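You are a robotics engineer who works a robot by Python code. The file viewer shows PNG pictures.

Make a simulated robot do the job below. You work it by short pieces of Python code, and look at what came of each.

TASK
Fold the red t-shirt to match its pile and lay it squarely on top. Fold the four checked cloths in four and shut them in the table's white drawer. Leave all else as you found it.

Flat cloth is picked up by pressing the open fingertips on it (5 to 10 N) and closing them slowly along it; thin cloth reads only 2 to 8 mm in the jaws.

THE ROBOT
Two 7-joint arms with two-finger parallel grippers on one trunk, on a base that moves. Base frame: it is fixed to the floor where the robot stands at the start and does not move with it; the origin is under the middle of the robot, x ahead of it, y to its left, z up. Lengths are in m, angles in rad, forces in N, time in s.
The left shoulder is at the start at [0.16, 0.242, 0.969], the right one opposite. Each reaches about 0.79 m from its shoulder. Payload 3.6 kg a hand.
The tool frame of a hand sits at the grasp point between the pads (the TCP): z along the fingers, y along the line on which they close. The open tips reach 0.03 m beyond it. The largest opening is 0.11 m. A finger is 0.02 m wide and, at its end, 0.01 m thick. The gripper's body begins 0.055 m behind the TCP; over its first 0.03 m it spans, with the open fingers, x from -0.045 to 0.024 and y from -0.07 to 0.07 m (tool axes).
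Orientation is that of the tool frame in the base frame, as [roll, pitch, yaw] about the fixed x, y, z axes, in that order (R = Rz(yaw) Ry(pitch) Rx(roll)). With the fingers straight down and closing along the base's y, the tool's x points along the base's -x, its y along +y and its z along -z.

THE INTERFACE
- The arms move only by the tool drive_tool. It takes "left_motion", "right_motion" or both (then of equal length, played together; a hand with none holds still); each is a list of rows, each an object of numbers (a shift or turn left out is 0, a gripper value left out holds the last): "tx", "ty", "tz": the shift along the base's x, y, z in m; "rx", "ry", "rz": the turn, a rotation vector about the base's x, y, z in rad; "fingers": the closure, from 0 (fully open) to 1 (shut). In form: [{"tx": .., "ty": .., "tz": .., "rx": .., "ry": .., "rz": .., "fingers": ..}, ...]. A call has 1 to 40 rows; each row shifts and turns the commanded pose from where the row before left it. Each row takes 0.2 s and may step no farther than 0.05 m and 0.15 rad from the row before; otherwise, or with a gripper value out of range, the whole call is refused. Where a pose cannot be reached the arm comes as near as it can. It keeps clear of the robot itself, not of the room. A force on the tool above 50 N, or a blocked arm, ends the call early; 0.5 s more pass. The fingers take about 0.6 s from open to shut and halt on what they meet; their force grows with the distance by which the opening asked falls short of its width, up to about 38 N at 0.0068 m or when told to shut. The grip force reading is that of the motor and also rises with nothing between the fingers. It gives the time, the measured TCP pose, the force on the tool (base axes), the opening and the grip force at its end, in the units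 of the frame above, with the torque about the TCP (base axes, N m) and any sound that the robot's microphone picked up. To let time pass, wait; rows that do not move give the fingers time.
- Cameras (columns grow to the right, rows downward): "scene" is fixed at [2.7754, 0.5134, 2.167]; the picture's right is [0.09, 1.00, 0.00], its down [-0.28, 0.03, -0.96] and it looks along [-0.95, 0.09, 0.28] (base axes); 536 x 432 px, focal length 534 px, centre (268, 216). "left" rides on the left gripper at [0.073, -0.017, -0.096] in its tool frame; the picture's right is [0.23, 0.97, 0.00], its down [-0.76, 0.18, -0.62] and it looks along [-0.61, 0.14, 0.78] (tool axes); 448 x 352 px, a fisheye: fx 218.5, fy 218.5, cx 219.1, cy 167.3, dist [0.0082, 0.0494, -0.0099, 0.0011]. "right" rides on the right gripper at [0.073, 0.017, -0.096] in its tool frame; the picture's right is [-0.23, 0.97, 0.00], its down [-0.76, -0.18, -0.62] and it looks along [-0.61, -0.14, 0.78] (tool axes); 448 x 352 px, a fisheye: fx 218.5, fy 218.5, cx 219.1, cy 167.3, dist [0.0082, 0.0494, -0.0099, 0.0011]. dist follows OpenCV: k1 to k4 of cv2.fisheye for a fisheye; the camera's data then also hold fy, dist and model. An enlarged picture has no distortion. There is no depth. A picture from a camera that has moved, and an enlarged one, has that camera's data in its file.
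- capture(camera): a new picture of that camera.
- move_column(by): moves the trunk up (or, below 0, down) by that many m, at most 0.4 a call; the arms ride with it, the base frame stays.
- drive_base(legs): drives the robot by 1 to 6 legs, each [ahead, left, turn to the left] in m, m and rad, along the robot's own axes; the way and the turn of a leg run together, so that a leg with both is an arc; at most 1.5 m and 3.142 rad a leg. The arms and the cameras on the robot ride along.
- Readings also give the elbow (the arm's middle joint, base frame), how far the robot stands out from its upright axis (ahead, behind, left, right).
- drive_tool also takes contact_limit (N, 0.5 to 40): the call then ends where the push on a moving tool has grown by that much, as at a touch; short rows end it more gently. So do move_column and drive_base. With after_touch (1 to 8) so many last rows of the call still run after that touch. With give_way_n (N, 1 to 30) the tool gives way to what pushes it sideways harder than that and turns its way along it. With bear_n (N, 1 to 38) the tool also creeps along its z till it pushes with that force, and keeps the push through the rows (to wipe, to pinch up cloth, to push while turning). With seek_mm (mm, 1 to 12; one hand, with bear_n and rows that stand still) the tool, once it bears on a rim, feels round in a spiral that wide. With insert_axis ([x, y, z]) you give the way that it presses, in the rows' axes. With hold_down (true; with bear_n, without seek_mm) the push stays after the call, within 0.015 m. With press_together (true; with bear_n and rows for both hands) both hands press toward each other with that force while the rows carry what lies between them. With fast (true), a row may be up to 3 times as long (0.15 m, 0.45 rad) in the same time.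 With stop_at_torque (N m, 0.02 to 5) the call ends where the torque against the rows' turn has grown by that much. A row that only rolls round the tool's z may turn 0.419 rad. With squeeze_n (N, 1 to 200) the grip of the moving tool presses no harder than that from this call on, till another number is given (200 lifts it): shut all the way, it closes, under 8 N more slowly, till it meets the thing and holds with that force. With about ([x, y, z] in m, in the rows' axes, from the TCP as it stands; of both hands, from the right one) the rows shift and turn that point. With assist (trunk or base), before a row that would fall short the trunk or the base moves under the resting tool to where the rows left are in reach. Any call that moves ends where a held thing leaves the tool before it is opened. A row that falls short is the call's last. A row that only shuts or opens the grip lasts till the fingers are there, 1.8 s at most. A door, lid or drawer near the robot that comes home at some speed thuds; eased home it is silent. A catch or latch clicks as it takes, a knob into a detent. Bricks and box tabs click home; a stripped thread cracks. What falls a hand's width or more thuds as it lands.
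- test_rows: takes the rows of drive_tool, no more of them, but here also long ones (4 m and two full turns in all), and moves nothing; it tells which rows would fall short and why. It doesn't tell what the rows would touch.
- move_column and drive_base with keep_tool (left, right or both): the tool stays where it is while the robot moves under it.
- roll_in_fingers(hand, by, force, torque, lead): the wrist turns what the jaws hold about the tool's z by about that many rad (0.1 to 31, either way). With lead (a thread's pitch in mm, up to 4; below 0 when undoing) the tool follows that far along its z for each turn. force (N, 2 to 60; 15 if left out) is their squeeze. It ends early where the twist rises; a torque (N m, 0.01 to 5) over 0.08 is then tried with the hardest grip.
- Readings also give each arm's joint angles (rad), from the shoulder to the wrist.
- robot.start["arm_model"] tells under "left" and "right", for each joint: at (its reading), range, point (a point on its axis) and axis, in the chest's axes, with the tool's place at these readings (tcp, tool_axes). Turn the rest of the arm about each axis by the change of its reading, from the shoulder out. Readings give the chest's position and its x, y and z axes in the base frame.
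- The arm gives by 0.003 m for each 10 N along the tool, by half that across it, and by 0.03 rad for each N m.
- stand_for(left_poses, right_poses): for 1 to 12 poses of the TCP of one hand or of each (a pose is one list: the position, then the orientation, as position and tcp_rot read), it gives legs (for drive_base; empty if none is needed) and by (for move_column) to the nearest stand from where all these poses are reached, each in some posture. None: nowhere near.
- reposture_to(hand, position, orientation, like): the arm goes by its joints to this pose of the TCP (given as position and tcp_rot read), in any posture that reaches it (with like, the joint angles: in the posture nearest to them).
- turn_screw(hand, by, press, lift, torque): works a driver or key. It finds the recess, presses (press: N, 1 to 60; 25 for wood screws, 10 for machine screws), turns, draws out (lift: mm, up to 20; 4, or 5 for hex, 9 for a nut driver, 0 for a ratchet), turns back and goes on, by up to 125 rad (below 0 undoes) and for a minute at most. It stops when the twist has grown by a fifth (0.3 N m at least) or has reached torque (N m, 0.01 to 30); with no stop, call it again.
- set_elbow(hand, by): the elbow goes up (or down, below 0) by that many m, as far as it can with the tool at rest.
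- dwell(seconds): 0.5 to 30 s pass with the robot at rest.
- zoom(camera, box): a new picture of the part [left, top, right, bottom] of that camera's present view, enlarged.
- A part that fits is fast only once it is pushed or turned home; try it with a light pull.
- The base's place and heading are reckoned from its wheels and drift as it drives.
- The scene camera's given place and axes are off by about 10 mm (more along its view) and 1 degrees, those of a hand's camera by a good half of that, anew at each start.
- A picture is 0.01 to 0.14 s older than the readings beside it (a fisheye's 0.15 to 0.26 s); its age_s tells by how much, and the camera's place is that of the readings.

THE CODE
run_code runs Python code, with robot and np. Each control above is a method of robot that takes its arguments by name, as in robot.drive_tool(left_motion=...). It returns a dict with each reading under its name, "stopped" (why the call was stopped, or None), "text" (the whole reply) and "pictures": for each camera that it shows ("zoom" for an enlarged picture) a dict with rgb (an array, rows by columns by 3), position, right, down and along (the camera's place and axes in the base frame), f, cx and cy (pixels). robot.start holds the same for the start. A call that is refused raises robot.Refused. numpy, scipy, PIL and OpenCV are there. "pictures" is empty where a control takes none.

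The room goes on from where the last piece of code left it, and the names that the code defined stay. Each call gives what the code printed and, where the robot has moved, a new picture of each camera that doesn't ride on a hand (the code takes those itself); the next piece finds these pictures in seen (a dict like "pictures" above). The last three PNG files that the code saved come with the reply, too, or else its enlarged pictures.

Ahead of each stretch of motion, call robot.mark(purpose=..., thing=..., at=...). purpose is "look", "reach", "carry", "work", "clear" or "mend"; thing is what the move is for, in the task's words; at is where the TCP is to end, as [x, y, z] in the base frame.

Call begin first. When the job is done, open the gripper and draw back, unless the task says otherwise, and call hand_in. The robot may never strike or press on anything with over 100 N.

Request:
begin()

```text
The code runs in /workdir/runs/start0.
time: 0.0
left_position: [0.5189, 0.1072, 0.8384]
left_tcp_rot: [-3.138, 0.0, 3.14]
left_ft_force: [0.0, 0.0, 0.0]
left_torque: [0.0, 0.0, 0.0]
left_finger_gap: 0.1101
left_grip_force: 0.1
left_joint angles: [2.058, 0.564, -1.471, 1.943, 2.384, -2.061, 2.082]
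left_elbow: [0.4379, 0.3841, 0.9949]
right_position: [0.3888, -0.2435, 0.9229]
right_tcp_rot: [3.136, -0.003, 3.142]
right_ft_force: [0.0, 0.0, 0.0]
right_torque: [0.0, 0.0, 0.0]
right_finger_gap: 0.1101
right_grip_force: 0.1
right_joint angles: [2.129, 1.087, -1.114, 2.407, -1.988, 2.429, -2.648]
right_elbow: [0.324, -0.506, 1.0071]
trunk travel left (down, up): [-0.09, 0.673]
robot x, y, heading: [-0.0051, 0.0011, 0.003]
stands out: [0.58, 0.27, 0.45, 0.57]
chest position: [0.142, -0.0001, 0.9761]
chest axes: [[0.9196, 0.0, -0.3928], [0.0, 1.0, 0.0001], [0.3928, -0.0001, 0.9196]]
at 0 s; pictures: scene
```

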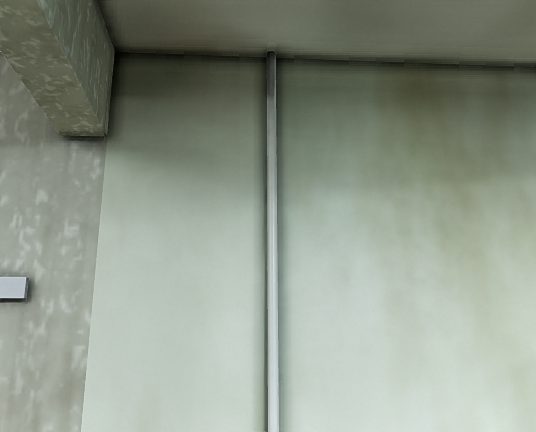

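```python
from PIL import Image
import json
print({k:v for k,v in robot.start.items() if k not in('pictures','text')})
for c in ['left','right']:
    r=robot.capture(camera=c)
    p=r['pictures'][c]
    print({k:v for k,v in p.items() if k!='rgb'})
    Image.fromarray(p['rgb']).resize((896,704),Image.LANCZOS).save(f'{c}.png')
```

```text
{'stopped': None, 'time': 0.0, 'left_position': [0.5189, 0.1072, 0.8384], 'left_tcp_rot': [-3.138, 0.0, 3.14], 'left_ft_force': [0.0, 0.0, 0.0], 'left_torque': [0.0, 0.0, 0.0], 'left_finger_gap': 0.1101, 'left_grip_force': 0.1, 'left_joint angles': [2.058, 0.564, -1.471, 1.943, 2.384, -2.061, 2.082], 'left_elbow': [0.4379, 0.3841, 0.9949], 'right_position': [0.3888, -0.2435, 0.9229], 'right_tcp_rot': [3.136, -0.003, 3.142], 'right_ft_force': [0.0, 0.0, 0.0], 'right_torque': [0.0, 0.0, 0.0], 'right_finger_gap': 0.1101, 'right_grip_force': 0.1, 'right_joint angles': [2.129, 1.087, -1.114, 2.407, -1.988, 2.429, -2.648], 'right_elbow': [0.324, -0.506, 1.0071], 'trunk travel left (down, up)': [-0.09, 0.673], 'robot x, y, heading': [-0.0051, 0.0011, 0.003], 'stands out': [0.58, 0.27, 0.45, 0.57], 'chest position': [0.142, -0.0001, 0.9761], 'chest axes': [[0.9196, 0.0, -0.3928], [0.0, 1.0, 0.0001], [0.3928, -0.0001, 0.9196]], 'arm_model': {'left': {'at': [2.05687, 0.56426, -1.47201, 1.9422, 2.38342, -2.06106, 2.08183], 'range': [[-1.15192, 2.96706], [-0.40143, 2.56563], [-2.56563, 2.56563], [0.03491, 2.51327], [-2.86234, 2.86234], [-2.86234, 2.86234], [-3.00197, 3.00197]], 'point': [[0.0192, 0.1738, 0.0], [0.0192, 0.2418, 0.0], [0.0891, 0.2918, 0.037], [0.2646, 0.3841, 0.1332], [0.3008, 0.2996, 0.1631], [0.3251, 0.1082, 0.1964], [0.3468, 0.1079, 0.1459]], 'axis': [[0.0, -1.0, 0.0001], [-0.4679, 0.0001, 0.8838], [-0.7468, -0.5347, -0.3953], [0.5122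, -0.0835, -0.8548], [-0.1242, 0.9776, -0.1699], [-0.8902, 0.4264, 0.1604], [-0.3941, 0.0044, 0.9191]], 'slides': [False, False, False, False, False, False, False], 'tcp': [0.4, 0.1073, 0.0218], 'tool_axes': [[-0.9191, 0.0009, -0.3941], [0.0026, 1.0, -0.0037], [0.3941, -0.0044, -0.9191]]}, 'right': {'at': [2.1286, 1.08769, -1.11352, 2.40733, -1.98863, 2.42915, -2.64836], 'range': [[-1.15192, 2.96706], [-0.40143, 2.56563], [-2.56563, 2.56563], [0.03491, 2.51327], [-2.86234, 2.86234], [-2.86234, 2.86234], [-3.00197, 3.00197]], 'point': [[0.0192, -0.1736, 0.0001], [0.0192, -0.2416, 0.0001], [0.056, -0.3245, 0.0231], [0.1549, -0.5058, 0.1001], [0.1723, -0.4277, 0.1544], [0.1728, -0.2443, 0.223], [0.1943, -0.2441, 0.1723]], 'axis': [[0.0, -1.0, 0.0001], [0.5299, -0.0001, -0.848], [0.3939, -0.8856, 0.2462], [-0.807, -0.205, 0.5538], [0.0024, 0.9367, 0.3502], [-0.1825, 0.7652, -0.6173], [0.391, 0.0044, -0.9204]], 'slides': [False, False, False, False, False, False, False], 'tcp': [0.2471, -0.2435, 0.0481], 'tool_axes': [[-0.9204, 0.0007, -0.391], [-0.0011, 1.0, 0.0043], [0.391, 0.0044, -0.9204]]}}}
{'position': array([0.4466, 0.0911, 0.9338]), 'right': array([-0.2266,  0.974 , -0.0044]), 'down': array([0.7619, 0.1801, 0.6223]), 'along': array([ 0.6069,  0.1377, -0.7829]), 'f': 218.5, 'cx': 219.1, 'cy': 167.3, 'fy': 218.5, 'dist': array([ 0.0082,  0.0494, -0.0099,  0.0011]), 'model': 'fisheye', 'age_s': 0.231}
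{'position': array([ 0.3165, -0.2275,  1.0194]), 'right': array([0.2278, 0.9737, 0.0037]), 'down': array([ 0.7637, -0.1811,  0.6197]), 'along': array([ 0.6041, -0.1384, -0.7848]), 'f': 218.5, 'cx': 219.1, 'cy': 167.3, 'fy': 218.5, 'dist': array([ 0.0082,  0.0494, -0.0099,  0.0011]), 'model': 'fisheye', 'age_s': 0.208}
at 0 s; pictures: left.png, right.png
```

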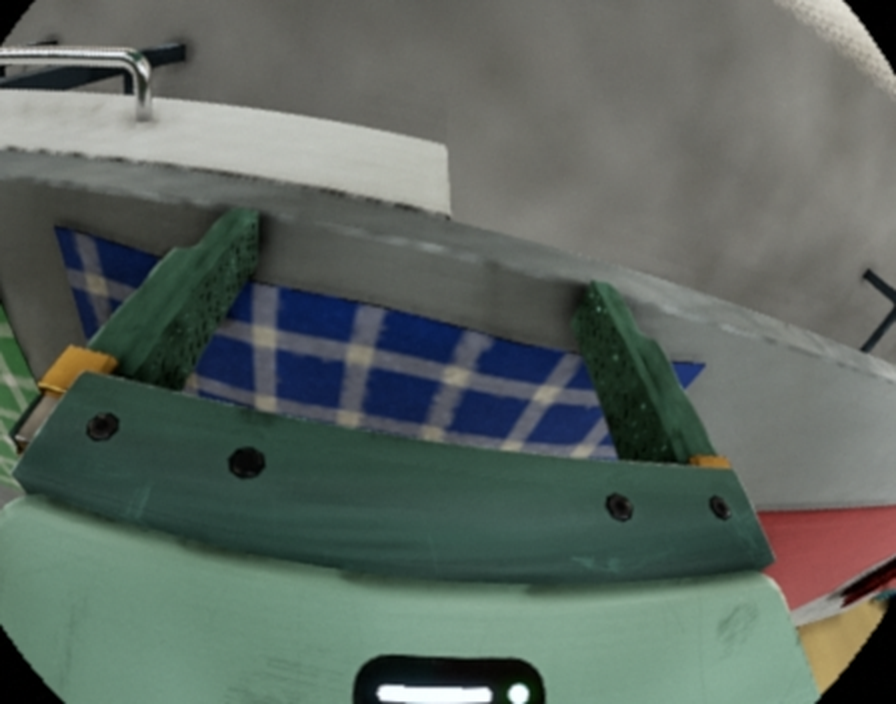

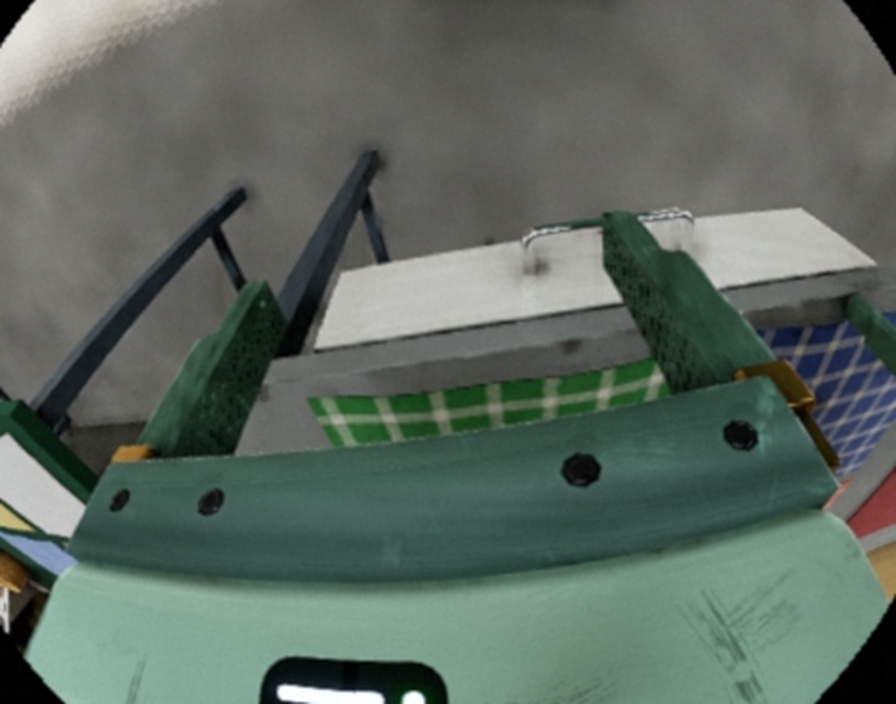

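```python
import cv2, pickle
from scipy.spatial.transform import Rotation as Rot
def rays(p,uv):
    uv=np.atleast_2d(np.array(uv,float))
    x=(uv[:,0]-p['cx'])/p['f']; y=(uv[:,1]-p['cy'])/p.get('fy',p['f'])
    if p.get('model')=='fisheye':
        td=np.hypot(x,y); k=p['dist']; th=td.copy()
        for _ in range(20):
            f=th*(1+k[0]*th**2+k[1]*th**4+k[2]*th**6+k[3]*th**8)-td
            d=1+3*k[0]*th**2+5*k[1]*th**4+7*k[2]*th**6+9*k[3]*th**8
            th-=f/d
        s=np.sin(th)/np.maximum(td,1e-9)
        v=np.stack([x*s,y*s,np.cos(th)],1)
    else:
        v=np.stack([x,y,np.ones_like(x)],1); v/=np.linalg.norm(v,axis=1,keepdims=True)
    M=np.stack([p['right'],p['down'],p['along']])
    return v@M
def proj(p,P):
    P=np.atleast_2d(np.array(P,float))
    M=np.stack([p['right'],p['down'],p['along']])
    v=(P-p['position'])@M.T
    if p.get('model')=='fisheye':
        r=np.hypot(v[:,0],v[:,1]); th=np.arctan2(r,v[:,2]); k=p['dist']
        td=th*(1+k[0]*th**2+k[1]*th**4+k[2]*th**6+k[3]*th**8)
        s=td/np.maximum(r,1e-9)
        return np.stack([p['cx']+p['f']*v[:,0]*s,p['cy']+p['fy']*v[:,1]*s],1)
    return np.stack([p['cx']+p['f']*v[:,0]/v[:,2],p['cy']+p.get('fy',p['f'])*v[:,1]/v[:,2]],1)
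def onz(p,uv,z):
    d=rays(p,uv); t=(z-p['position'][2])/d[:,2]
    return p['position']+d*t[:,None]
def tri(obs):
    A=np.zeros((3,3));b=np.zeros(3);L=[]
    for p,uv in obs:
        d=rays(p,uv)[0];Q=np.eye(3)-np.outer(d,d);A+=Q;b+=Q@p['position'];L.append((Q,p['position']))
    X=np.linalg.solve(A,b)
    return X.round(4),[round(float(np.linalg.norm(Q@(X-o))),4) for Q,o in L]
PICS={}
def cap(c,name=None):
    p=robot.capture(camera=c)['pictures'][c]
    if name: PICS[name]=p
    return p
def show(p,fn,s=2,flip=False):
    im=Image.fromarray(p['rgb']); im=im.resize((int(im.width*s),int(im.height*s)),Image.LANCZOS)
    if flip: im=im.rotate(180)
    im.save(fn)
def ortho(p,z,xr,yr,res=0.001,fn=None,grid=0.05,marks=()):
    xs=np.arange(xr[1],xr[0],-res); ys=np.arange(yr[1],yr[0],-res)
    X,Y=np.meshgrid(xs,ys,indexing='ij')
    uv=proj(p,np.stack([X.ravel(),Y.ravel(),np.full(X.size,z)],1)).astype(np.float32)
    im=cv2.remap(np.ascontiguousarray(p['rgb']),uv[:,0].reshape(X.shape),uv[:,1].reshape(X.shape),cv2.INTER_CUBIC)
    raw=im.copy()
    if fn:
        if grid:
            ov=im.copy()
            for x in np.arange(np.ceil(xr[0]/grid)*grid,xr[1],grid):
                r=int(round((xr[1]-x)/res)); cv2.line(ov,(0,r),(im.shape[1],r),(255,255,0),1)
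            for y in np.arange(np.ceil(yr[0]/grid)*grid,yr[1],grid):
                c=int(round((yr[1]-y)/res)); cv2.line(ov,(c,0),(c,im.shape[0]),(255,255,0),1)
            im=cv2.addWeighted(ov,0.3,im,0.7,0)
            for x in np.arange(np.ceil(xr[0]/grid)*grid,xr[1],grid):
                r=int(round((xr[1]-x)/res)); cv2.putText(im,f'{x:.2f}',(2,r-2),0,0.4,(255,255,255),1)
            for y in np.arange(np.ceil(yr[0]/grid)*grid,yr[1],grid):
                c=int(round((yr[1]-y)/res)); cv2.putText(im,f'{y:.2f}',(c+2,12),0,0.4,(255,255,255),1)
        for m in marks:
            cv2.circle(im,(int(round((yr[1]-m[1])/res)),int(round((xr[1]-m[0])/res))),4,(255,0,255),1)
        Image.fromarray(im).save(fn)
    return raw
L0=cap('left','L0');R0=cap('right','R0')
print('drawer bottom corner',tri([(L0,(447/2,145/2)),(R0,(803/2,208/2))]))
print('handle root',tri([(L0,(143/2,118/2)),(R0,(688/2,250/2))]))
print('blue corner',tri([(L0,(55/2,226/2)),(R0,(757/2,331/2))]))
print('leg foot',tri([(L0,(185/2,50/2)),(R0,(372/2,155/2))]))
```

```text
drawer bottom corner (array([0.507 , 0.1093, 0.6756]), [0.0001, 0.0001])
handle root (array([ 0.5051, -0.056 ,  0.7222]), [0.0005, 0.0005])
blue corner (array([ 0.524 , -0.0405,  0.8126]), [0.001, 0.001])
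leg foot (array([ 0.5385, -0.4334,  0.0168]), [0.0012, 0.0012])
at 0 s; pictures: none, as the robot has not moved
```

```python
def st(r):
    print({k:r[k] for k in r if k in('stopped','time','left_position','left_tcp_rot','left_ft_force','left_finger_gap','left_grip_force','right_position','right_tcp_rot','right_ft_force','right_finger_gap','right_grip_force','robot x, y, heading','chest position','trunk travel left (down, up)','left_elbow','right_elbow')})
robot.mark(purpose='look',thing='table with the t-shirt and the cloths',at=[0.52,0.107,1.19])
r=robot.move_column(by=0.35); print(r['text'])
L1=cap('left','L1');R1=cap('right','R1')
show(L1,'left.png',2.5,True);show(R1,'right.png',2.5,True)
```

```text
time: 4.9
left_position: [0.5191, 0.107, 1.1877]
left_tcp_rot: [-3.138, 0.005, 3.142]
left_ft_force: [0.1, -0.4, 0.0]
left_torque: [0.05, 0.01, 0.0]
left_finger_gap: 0.1101
left_grip_force: 0.1
left_joint angles: [1.857, 0.379, -1.763, 1.382, 2.372, -1.817, 1.546]
left_elbow: [0.332, 0.3299, 1.389]
right_position: [0.3885, -0.2434, 1.2723]
right_tcp_rot: [3.134, 0.002, 3.142]
right_ft_force: [-0.5, 0.2, 0.0]
right_torque: [-0.03, -0.07, -0.01]
right_finger_gap: 0.1101
right_grip_force: 0.0
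right_joint angles: [2.019, 0.951, -1.595, 1.995, -1.986, 2.161, -2.826]
right_elbow: [0.2281, -0.479, 1.4031]
trunk travel left (down, up): [-0.44, 0.323]
robot x, y, heading: [-0.0051, 0.0011, 0.003]
stands out: [0.57, 0.27, 0.4, 0.54]
chest position: [0.0196, -0.0001, 1.3255]
chest axes: [[0.9986, 0.0, -0.0526], [0.0, 1.0, 0.0001], [0.0526, -0.0001, 0.9986]]
at 5 s; pictures: scene, left.png, right.png
```

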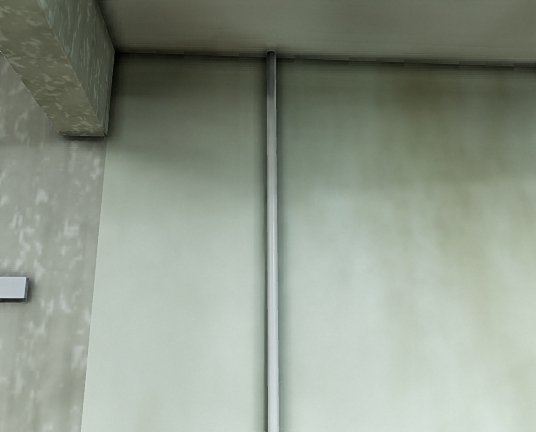

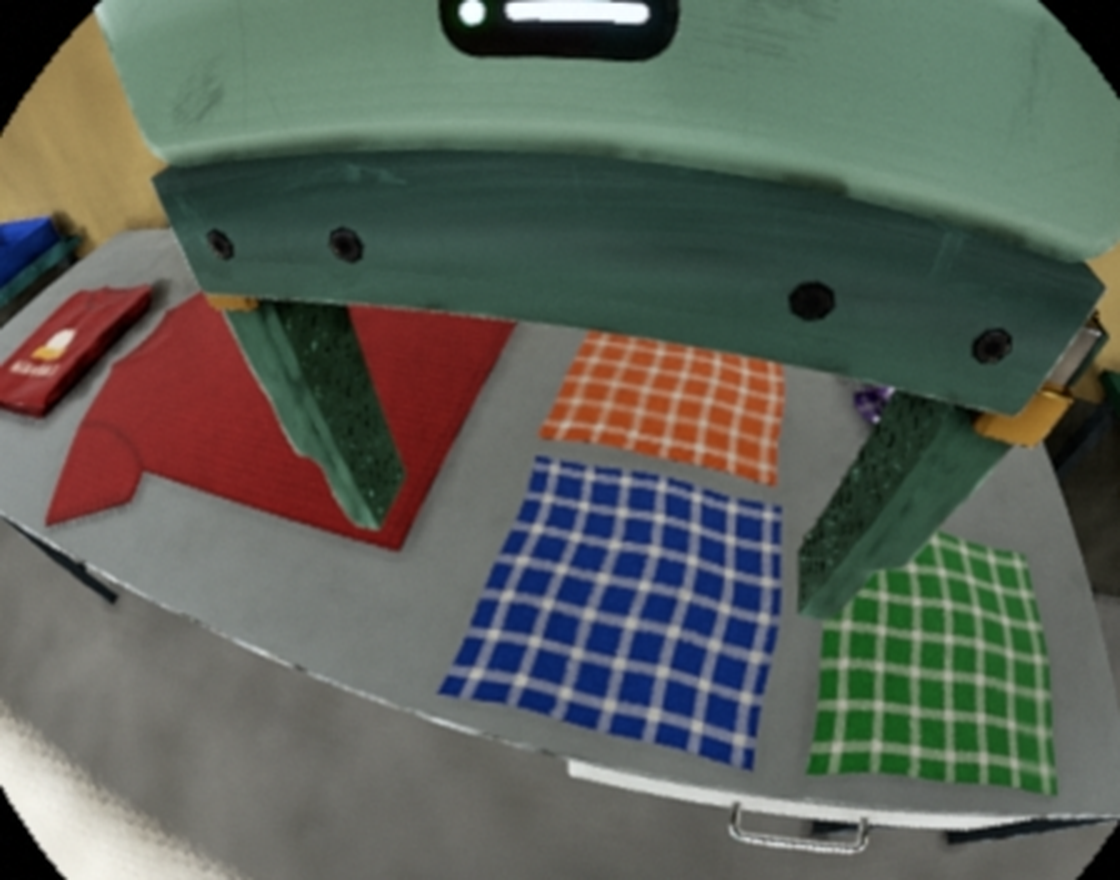

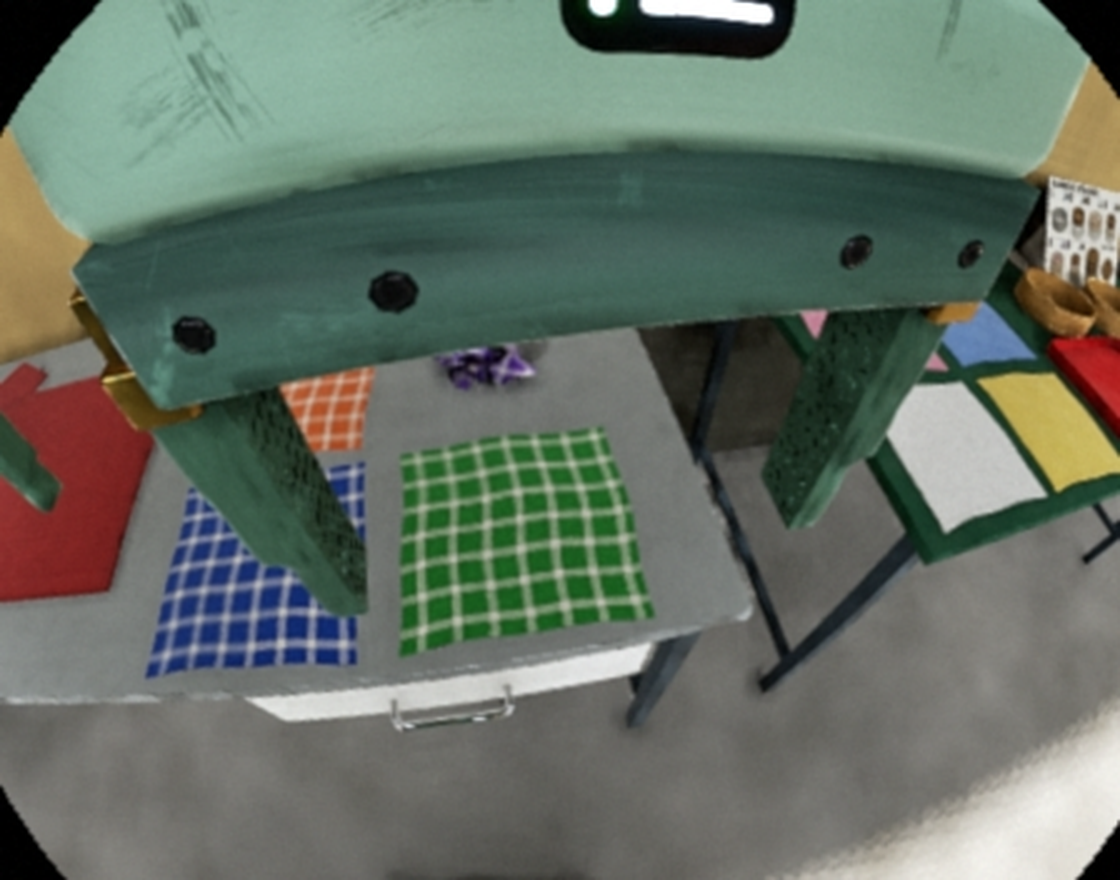

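```python
def fl(u,v,s=2.5): return (448-u/s-0.5,352-v/s-0.5)
for n,a,b in [('blue NL',(439,693),(146,677)),('blue NR',(754,770),(356,664)),('blue FR',(781,506),(364,463)),('green NL',(807,772),(400,656)),('green NR',(1057,795),(655,617)),('green FR',(1027,553),(604,428)),('shirt hem N',(402,549),(108,591)),('orange NR',(777,486),(361,449)),('handle L',(735,805),(394,700)),('handle R',(864,820),(508,686))]:
    print(n,tri([(L1,fl(*a)),(R1,fl(*b))]))
print(tri([(L1,fl(439,693)),(R1,fl(146,677)),(L0,(705/2,364/2))]))
print(tri([(L1,fl(754,770)),(R1,fl(356,664)),(L0,(55/2,226/2))]))
print(tri([(L1,fl(1057,795)),(R1,fl(655,617)),(R0,(307/2,397/2))]))
ortho(L1,0.79,(0.4,1.4),(-0.6,1.4),0.0015,'left.png',0.1)
ortho(R1,0.79,(0.4,1.4),(-0.8,1.0),0.0015,'right.png',0.1);
```

```text
blue NL (array([0.5265, 0.2167, 0.852 ]), [0.0012, 0.0012])
blue NR (array([ 0.5202, -0.0422,  0.8359]), [0.0019, 0.0019])
blue FR (array([ 0.7902, -0.0555,  0.8329]), [0.0004, 0.0004])
green NL (array([ 0.5241, -0.0898,  0.8307]), [0.0023, 0.0023])
green NR (array([ 0.5135, -0.3622,  0.8249]), [0.0035, 0.0035])
green FR (array([ 0.786 , -0.3786,  0.8264]), [0.0043, 0.0043])
shirt hem N (array([0.6372, 0.2886, 0.8682]), [0.0006, 0.0006])
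orange NR (array([ 0.8154, -0.051 ,  0.8334]), [0.0005, 0.0005])
handle L (array([ 0.5006, -0.0551,  0.7465]), [0.0005, 0.0005])
handle R (array([ 0.4969, -0.1909,  0.742 ]), [0.002, 0.002])
(array([0.5328, 0.2298, 0.8202]), [0.0043, 0.0115, 0.0086])
(array([ 0.5236, -0.0406,  0.8183]), [0.0074, 0.0047, 0.0051])
(array([ 0.5143, -0.3679,  0.8138]), [0.0065, 0.0041, 0.0047])
at 5 s; pictures: left.png, right.png
```

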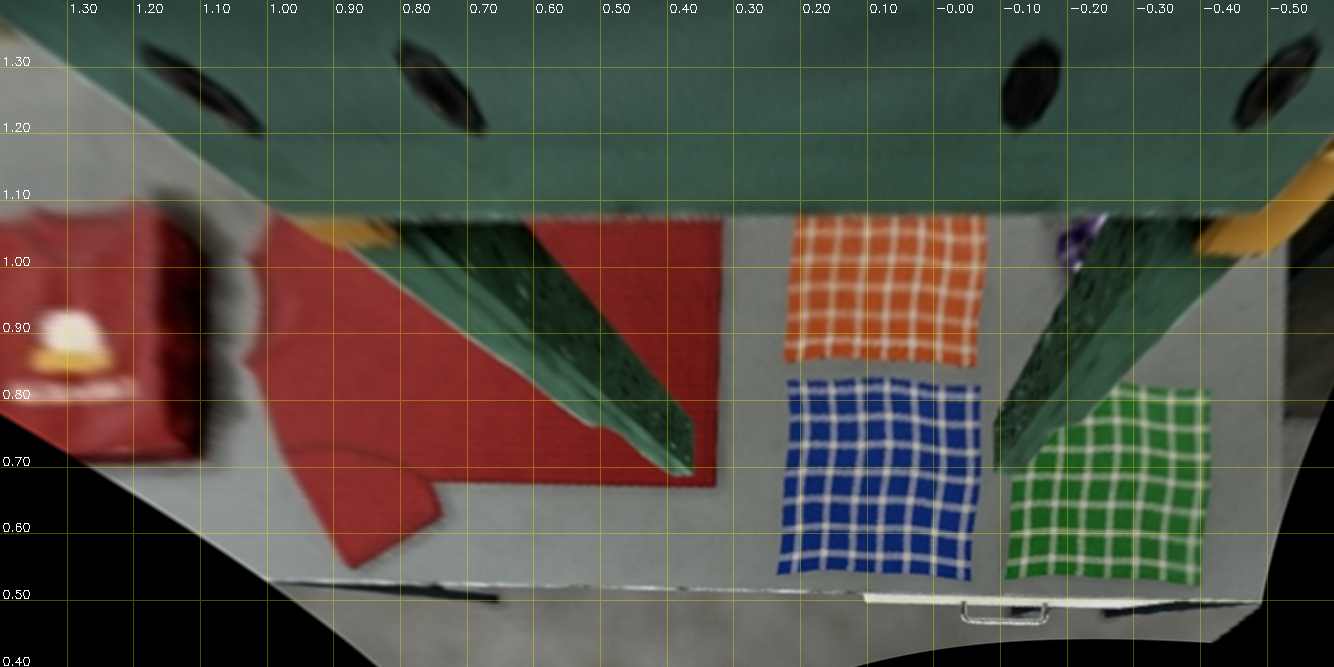

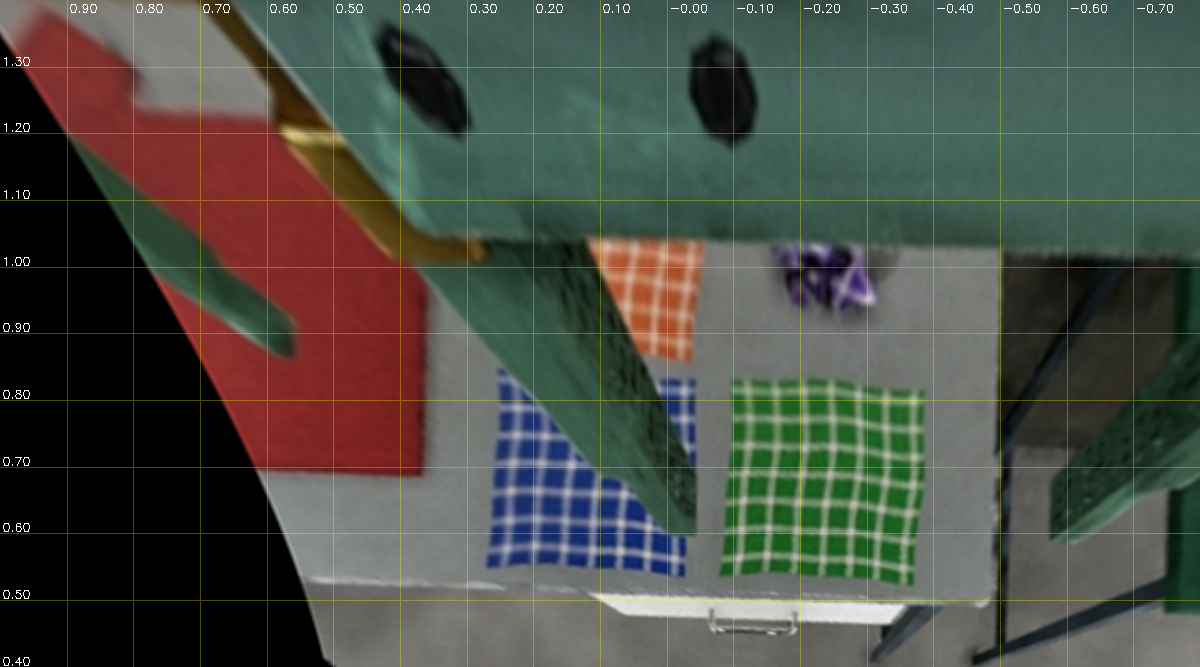

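```python
def zm(c,box,name=None):
    r=robot.zoom(camera=c,box=[int(b) for b in box]); p=r['pictures']['zoom']
    if name: PICS[name]=p
    return p
z=zm('left',[370,170,448,250],'pile1'); print(z['rgb'].shape,{k:v for k,v in z.items() if k!='rgb'})
show(z,'a.png',1.5,True)
z=zm('right',[220,175,290,230],'purple1'); show(z,'b.png',1.5,True)
z=zm('left',[270,110,440,250],'shirt1'); show(z,'c.png',1.5,True)
```

```text
(448, 448, 3) {'position': array([0.4462, 0.0911, 1.2826]), 'right': array([-0.2268,  0.974 , -0.0046]), 'down': array([0.7586, 0.1797, 0.6263]), 'along': array([ 0.6108,  0.1386, -0.7796]), 'f': 534.0, 'cx': -433.3, 'cy': 60.9, 'age_s': 0.25}
at 5 s; pictures: a.png, b.png, c.png
```

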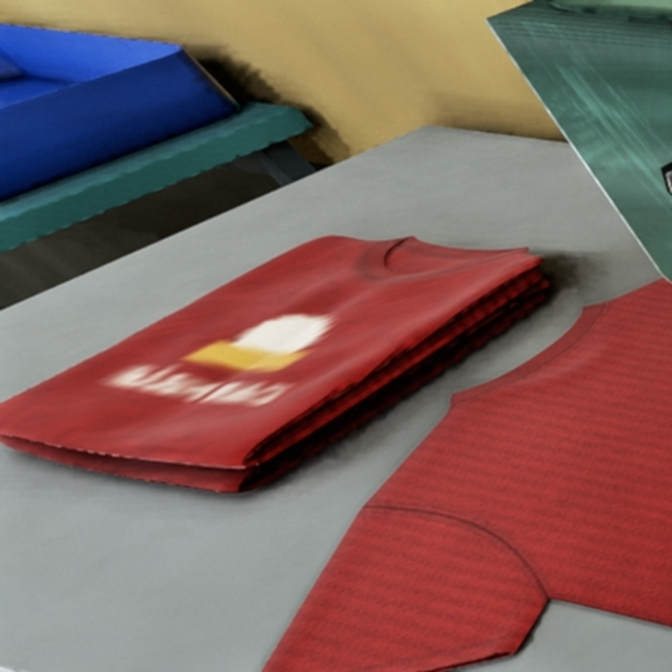

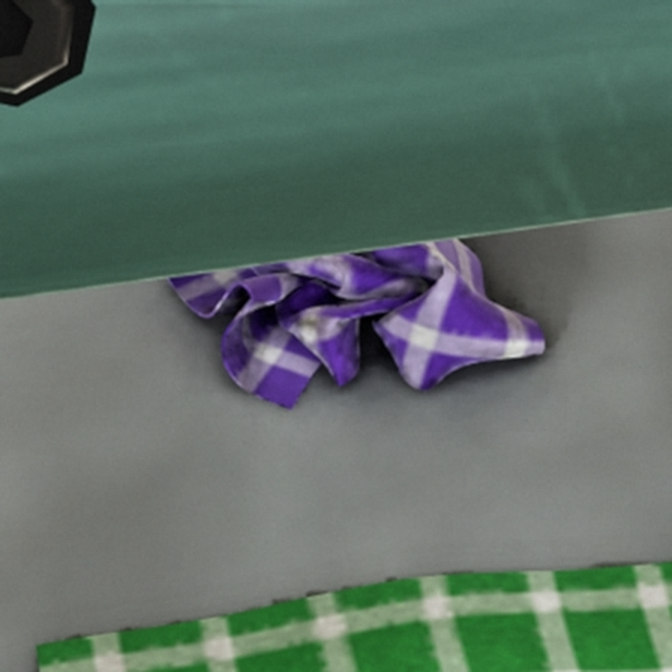

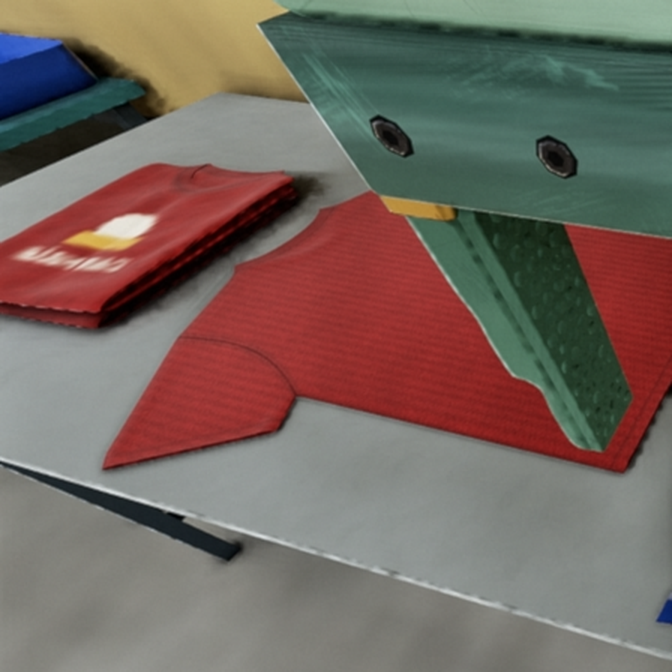

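```python
zl=zm('left',[10,20,280,230],'ZL1'); zr=zm('right',[170,60,400,230],'ZR1')
zl2=zm('left',[130,30,280,180],'ZL1b'); zl3=zm('left',[15,20,135,150],'ZL1c'); zr2=zm('right',[175,80,300,190],'ZR1b'); zr3=zm('right',[290,70,420,210],'ZR1c')
ims=[ortho(p,0.80,(0.45,1.1),(-0.45,0.4),0.0015) for p in (zl,zr,L0,R0)]
Image.fromarray(np.vstack([np.hstack(ims[:2]),np.hstack(ims[2:])])).save('a.png')
show(zl,'b.png',2,True)
```

```text
at 5 s; pictures: a.png, b.png
```

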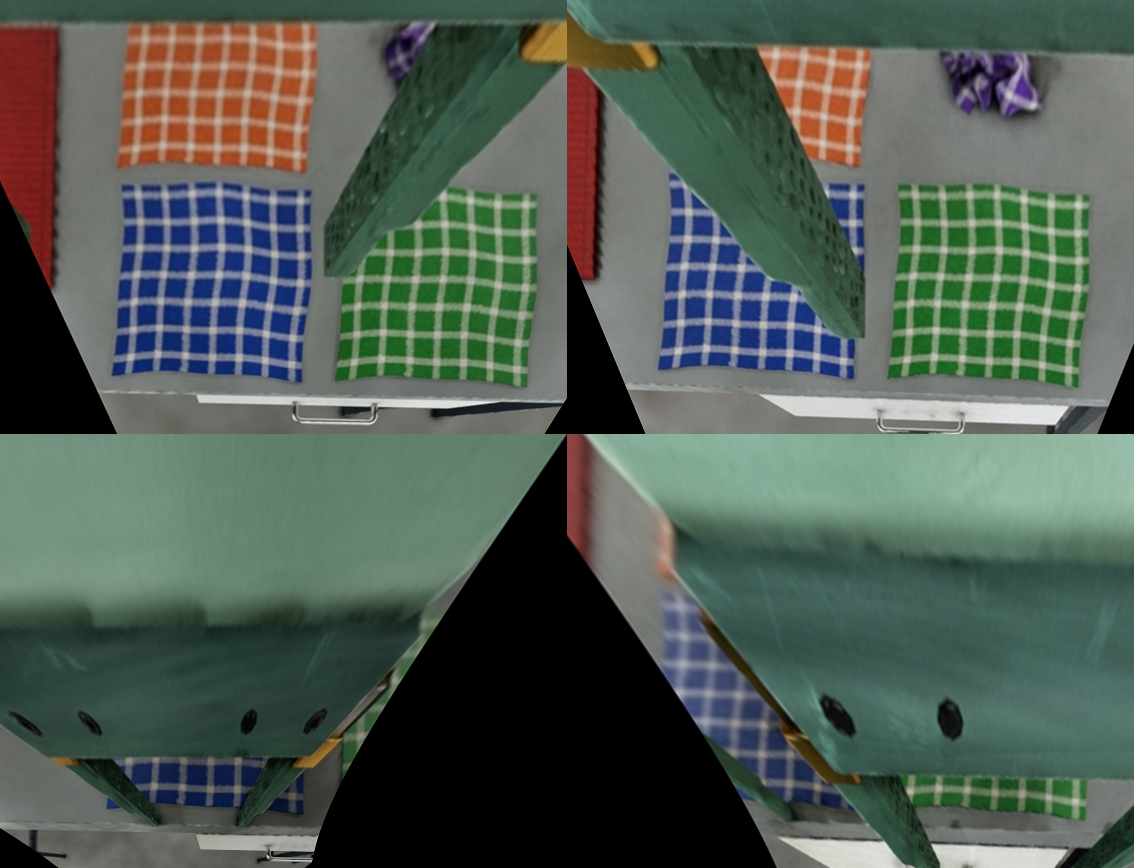

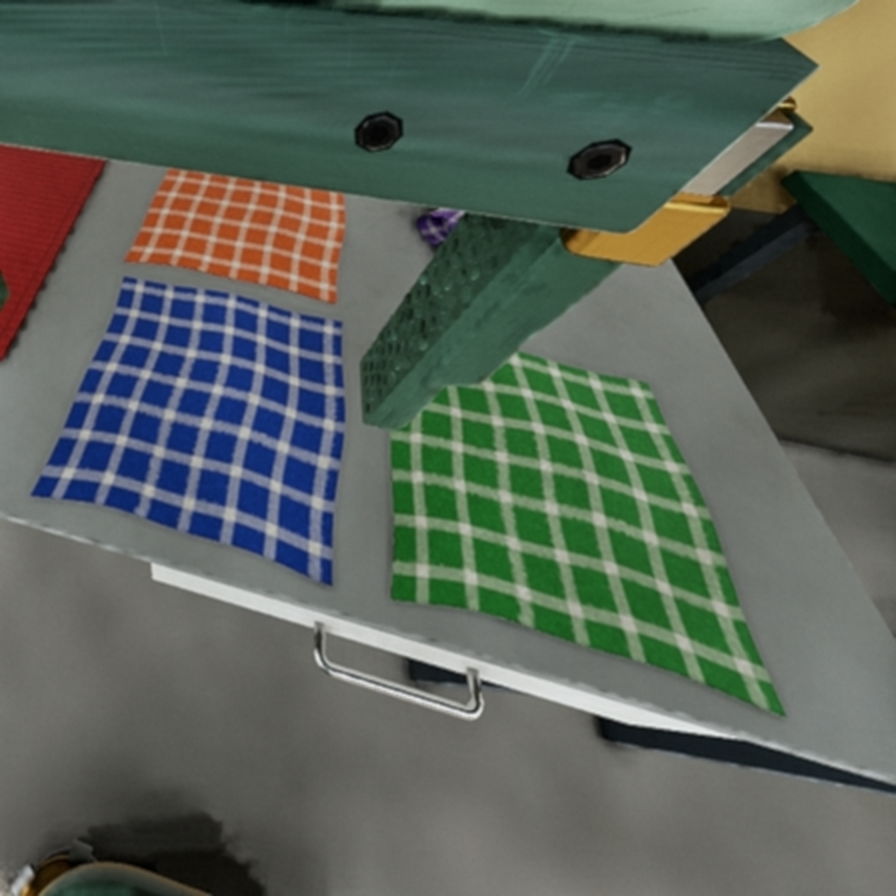

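```python
from scipy import ndimage as ndi
from scipy.optimize import least_squares
def crossings(p,z=0.80,xr=(0.5,1.08),yr=(-0.42,0.3),res=0.001):
    im=ortho(p,z,xr,yr,res).astype(np.float32)
    m=im.min(2); g=ndi.gaussian_filter(m,4); bg=ndi.gaussian_filter(m,14)
    sat=ndi.gaussian_filter(im.max(2)-im.min(2),10)
    d=g-bg
    mx=(d==ndi.maximum_filter(d,25))&(d>18)&(sat>25)
    rc=np.argwhere(mx)
    P=np.stack([xr[1]-rc[:,0]*res,yr[1]-rc[:,1]*res,np.full(len(rc),z)],1)
    return P,im
views={'ZL1':zl,'ZR1':zr,'L0':L0,'R0':R0}
C={k:crossings(p) for k,p in views.items()}
out=[]
for k,(P,im) in C.items():
    im=im.astype(np.uint8).copy()
    for q in P: cv2.circle(im,(int((0.3-q[1])*1000),int((1.08-q[0])*1000)),4,(255,0,0),1)
    out.append(im); print(k,len(P))
Image.fromarray(np.vstack([np.hstack(out[:2]),np.hstack(out[2:])])).save('a.png')
b=zm('left',[120,0,330,60]); show(b,'b.png',1.5,True)
b=zm('right',[120,0,330,60]); show(b,'c.png',1.5,True)
```

```text
ZL1 132
ZR1 105
L0 4
R0 24
at 5 s; pictures: a.png, b.png, c.png
```

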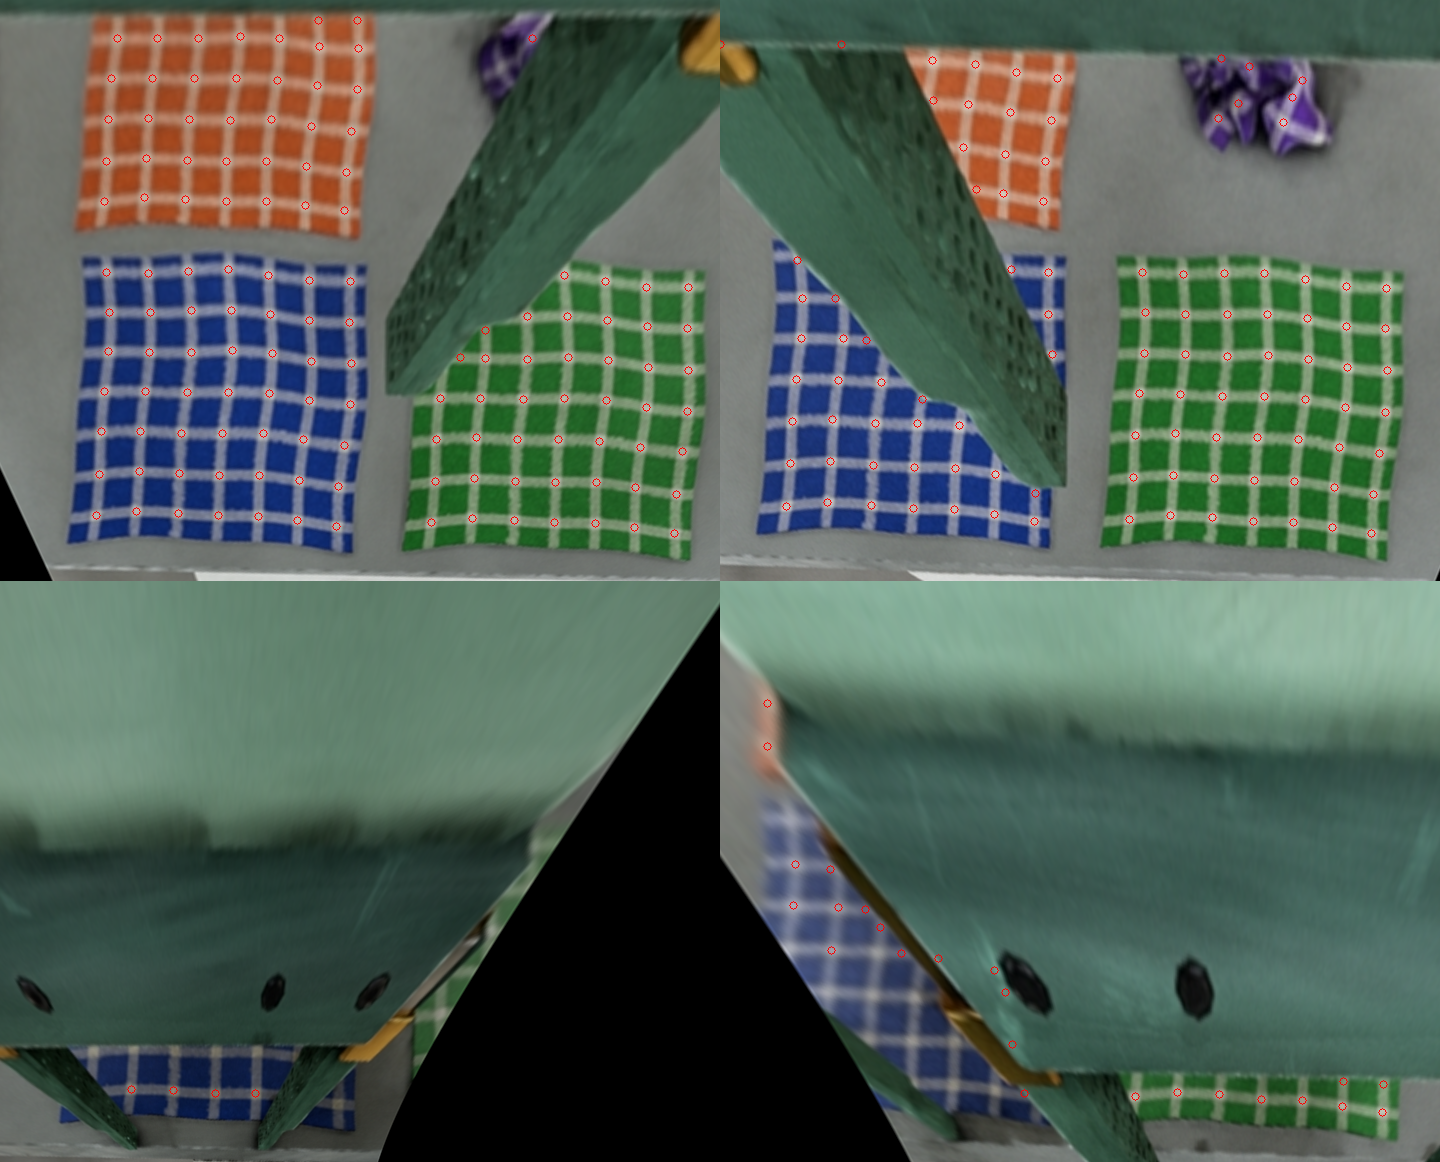

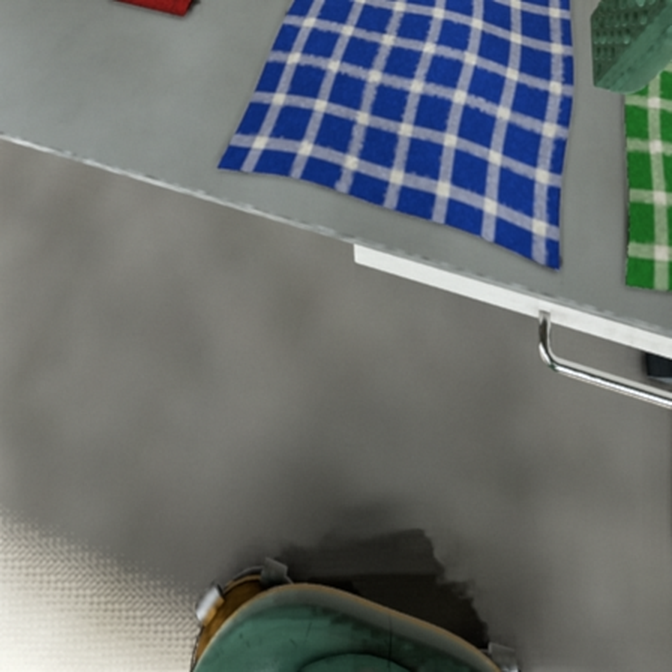

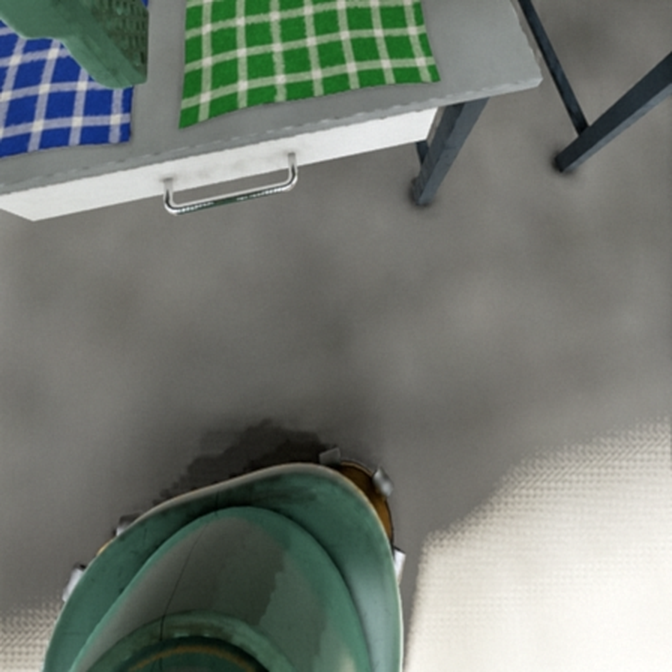

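```python
# corrections: per hand a small rotation (camera axes) and shift (camera axes)
CAL={'left':np.zeros(6),'right':np.zeros(6)}
def corr(p,c):
    M=np.stack([p['right'],p['down'],p['along']]).astype(float)
    U,_,Vt=np.linalg.svd(M); M=U@Vt
    M2=Rot.from_rotvec(c[:3]).as_matrix().T@M
    q=dict(p); q['right'],q['down'],q['along']=M2; q['position']=p['position']+c[3:]@M
    return q
hand={'ZL1':'left','ZR1':'right','L0':'left','R0':'right'}
ref=C['ZL1'][0]
pairs=[]
def match(k,shift,tol,sel=lambda q:True):
    n=0
    for q in C[k][0]:
        if not sel(q): continue
        d=np.linalg.norm(ref[:,:2]+shift(q)-q[:2],axis=1); j=d.argmin()
        if d[j]<tol: pairs.append(('ZL1',proj(zl,ref[j])[0],k,proj(views[k],q)[0])); n+=1
    print(k,n)
match('ZR1',lambda q:np.array([0.003+0.018*(q[1]+0.2),0.024+0.012*(q[1]+0.1)]),0.009)
match('L0',lambda q:np.array([0.005,0.005]),0.012)
match('R0',lambda q:np.array([0.006,0.016]),0.013,lambda q:q[1]<-0.12 and q[0]<0.575)
match('R0',lambda q:np.array([0.022,0.03]),0.014,lambda q:q[1]>0.18 and 0.7<q[0]<0.82)
def resid(x):
    c={'left':x[:6],'right':x[6:12]}; h=x[12]; V={k:corr(views[k],c[hand[k]]) for k in views}
    r=[]
    for a,ua,b,ub in pairs:
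        r+=list((onz(V[a],ua,h)-onz(V[b],ub,h))[0,:2]/0.0012)
    r+=list(x[:3]/0.008)+list(x[3:6]/0.004)+list(x[6:9]/0.008)+list(x[9:12]/0.004)
    return np.array(r)
s=least_squares(resid,np.r_[np.zeros(12),0.8],loss='soft_l1'); print(s.x.round(4),np.median(abs(s.fun)))
CAL['left']=s.x[:6];CAL['right']=s.x[6:12]
w=zm('right',[0,0,448,20]); print(w['f'],w['cx'],w['cy']); show(w,'a.png',2,True)
w2=zm('left',[0,0,448,20]); show(w2,'b.png',2,True)
```

```text
ZR1 83
L0 4
R0 6
R0 5
[-9.500e-03  2.300e-03  5.900e-03  2.400e-03  9.000e-04 -7.000e-04
 -6.000e-03 -1.530e-02 -1.230e-02 -2.400e-03 -1.000e-04  1.400e-03
  8.021e-01] 0.3386085025513527
104.4 223.8 223.8
at 5 s; pictures: a.png, b.png
```

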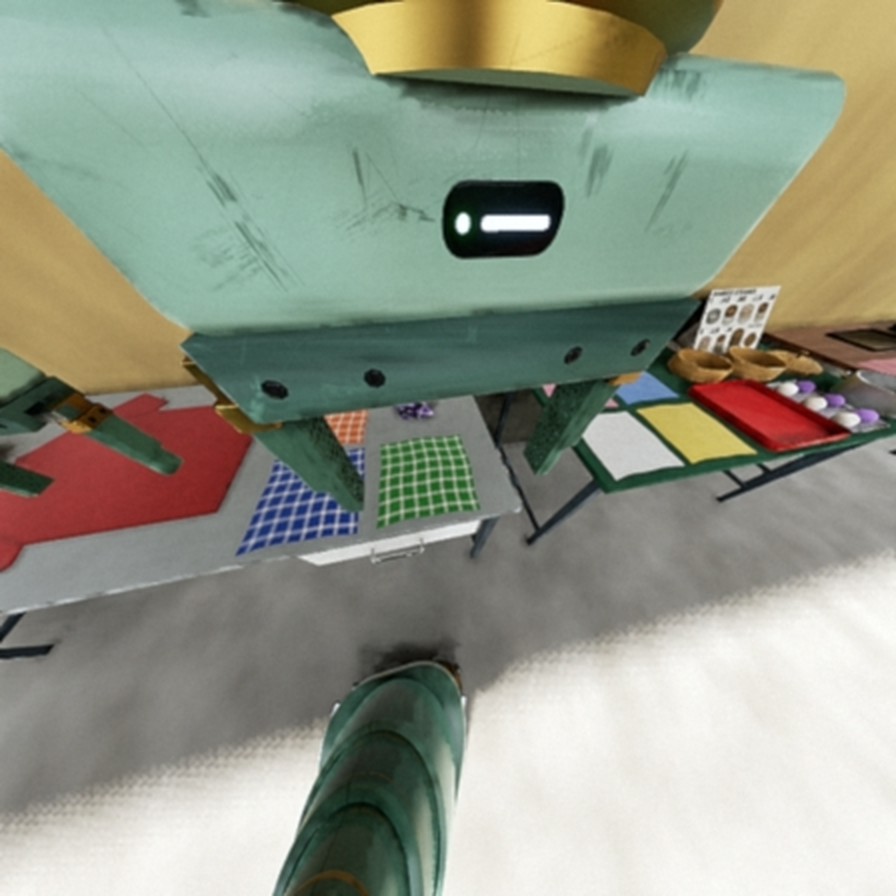

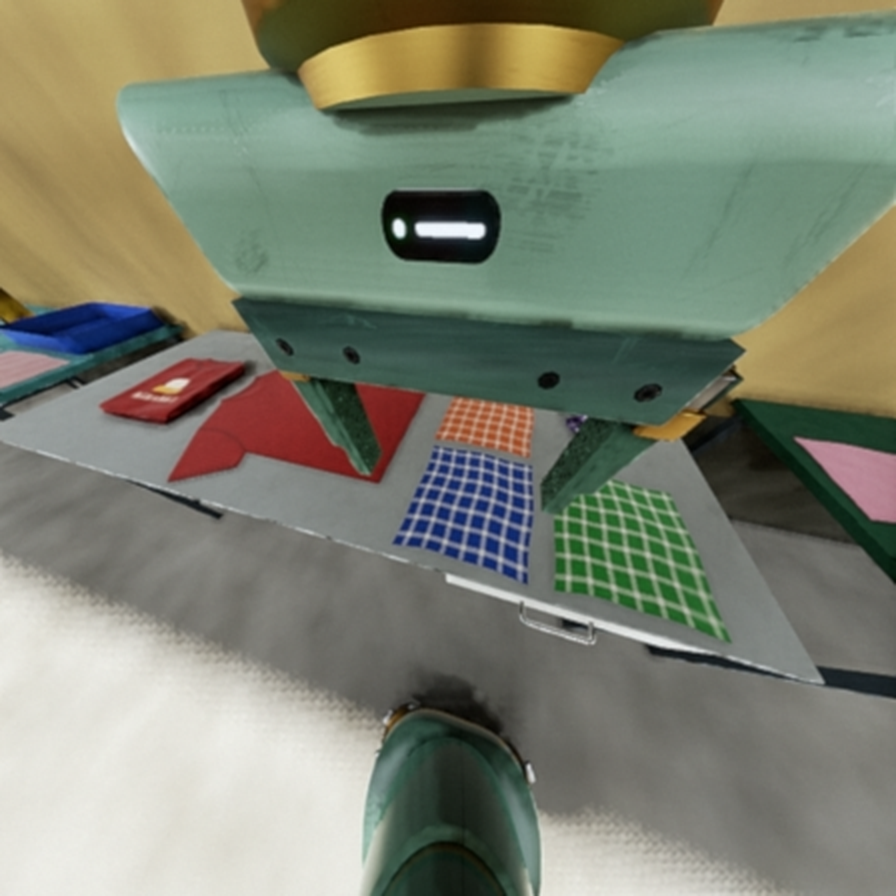

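```python
H=0.802
def cp(p,h): return corr(p,CAL[h])
def fz(u,v,s=2): return (448-u/s-0.5,448-v/s-0.5)
for p,h,pts in [(w,'right',[(275,890),(300,810),(322,745),(440,890),(455,800),(464,720)]),(w2,'left',[(362,890),(365,800),(378,745),(540,890),(538,820),(525,775)])]:
    q=cp(p,h)
    for uv in pts:
        d=rays(q,fz(*uv))[0]; o=q['position']; a=np.array([-0.005,0.001])
        t=((a-o[:2])@d[:2])/(d[:2]@d[:2]); X=o+t*d
        print(h,uv,X.round(3),round(np.linalg.norm(X[:2]-a),3))
print('base front',onz(cp(w,'right'),[fz(400,665),fz(445,660)],0.15).round(3))
print('left leg foot',onz(cp(w,'right'),[fz(48,650)],0.0).round(3),onz(cp(w2,'left'),[fz(220,514)],0.0).round(3))
ortho(cp(w2,'left'),H,(0.4,1.45),(-0.6,1.8),0.002,'a.png',0.1)
ortho(cp(PICS['shirt1'],'left'),H,(0.45,1.4),(0.2,1.6),0.00125,'b.png',0.1)
zz=zm('right',[330,150,448,260]); ortho(cp(zz,'right'),H,(0.45,1.4),(0.2,1.6),0.00125,'c.png',0.1);
```

```text
right (275, 890) [0.076 0.067 0.745] 0.105
right (300, 810) [0.111 0.078 0.67 ] 0.139
right (322, 745) [0.158 0.083 0.586] 0.183
right (440, 890) [-0.04  -0.144  0.613] 0.149
right (455, 800) [-0.031 -0.18   0.435] 0.183
right (464, 720) [-0.    -0.237  0.114] 0.238
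left (362, 890) [0.021 0.163 0.446] 0.164
left (365, 800) [0.063 0.215 0.335] 0.224
left (378, 745) [0.094 0.24  0.174] 0.258
left (540, 890) [ 0.111 -0.155  0.48 ] 0.195
left (538, 820) [ 0.159 -0.174  0.416] 0.24
left (525, 775) [ 0.178 -0.179  0.302] 0.257
base front [[ 0.203 -0.022  0.15 ]
 [ 0.176 -0.203  0.15 ]]
left leg foot [[0.611 1.587 0.   ]] [[0.621 1.607 0.   ]]
at 5 s; pictures: a.png, b.png, c.png
```

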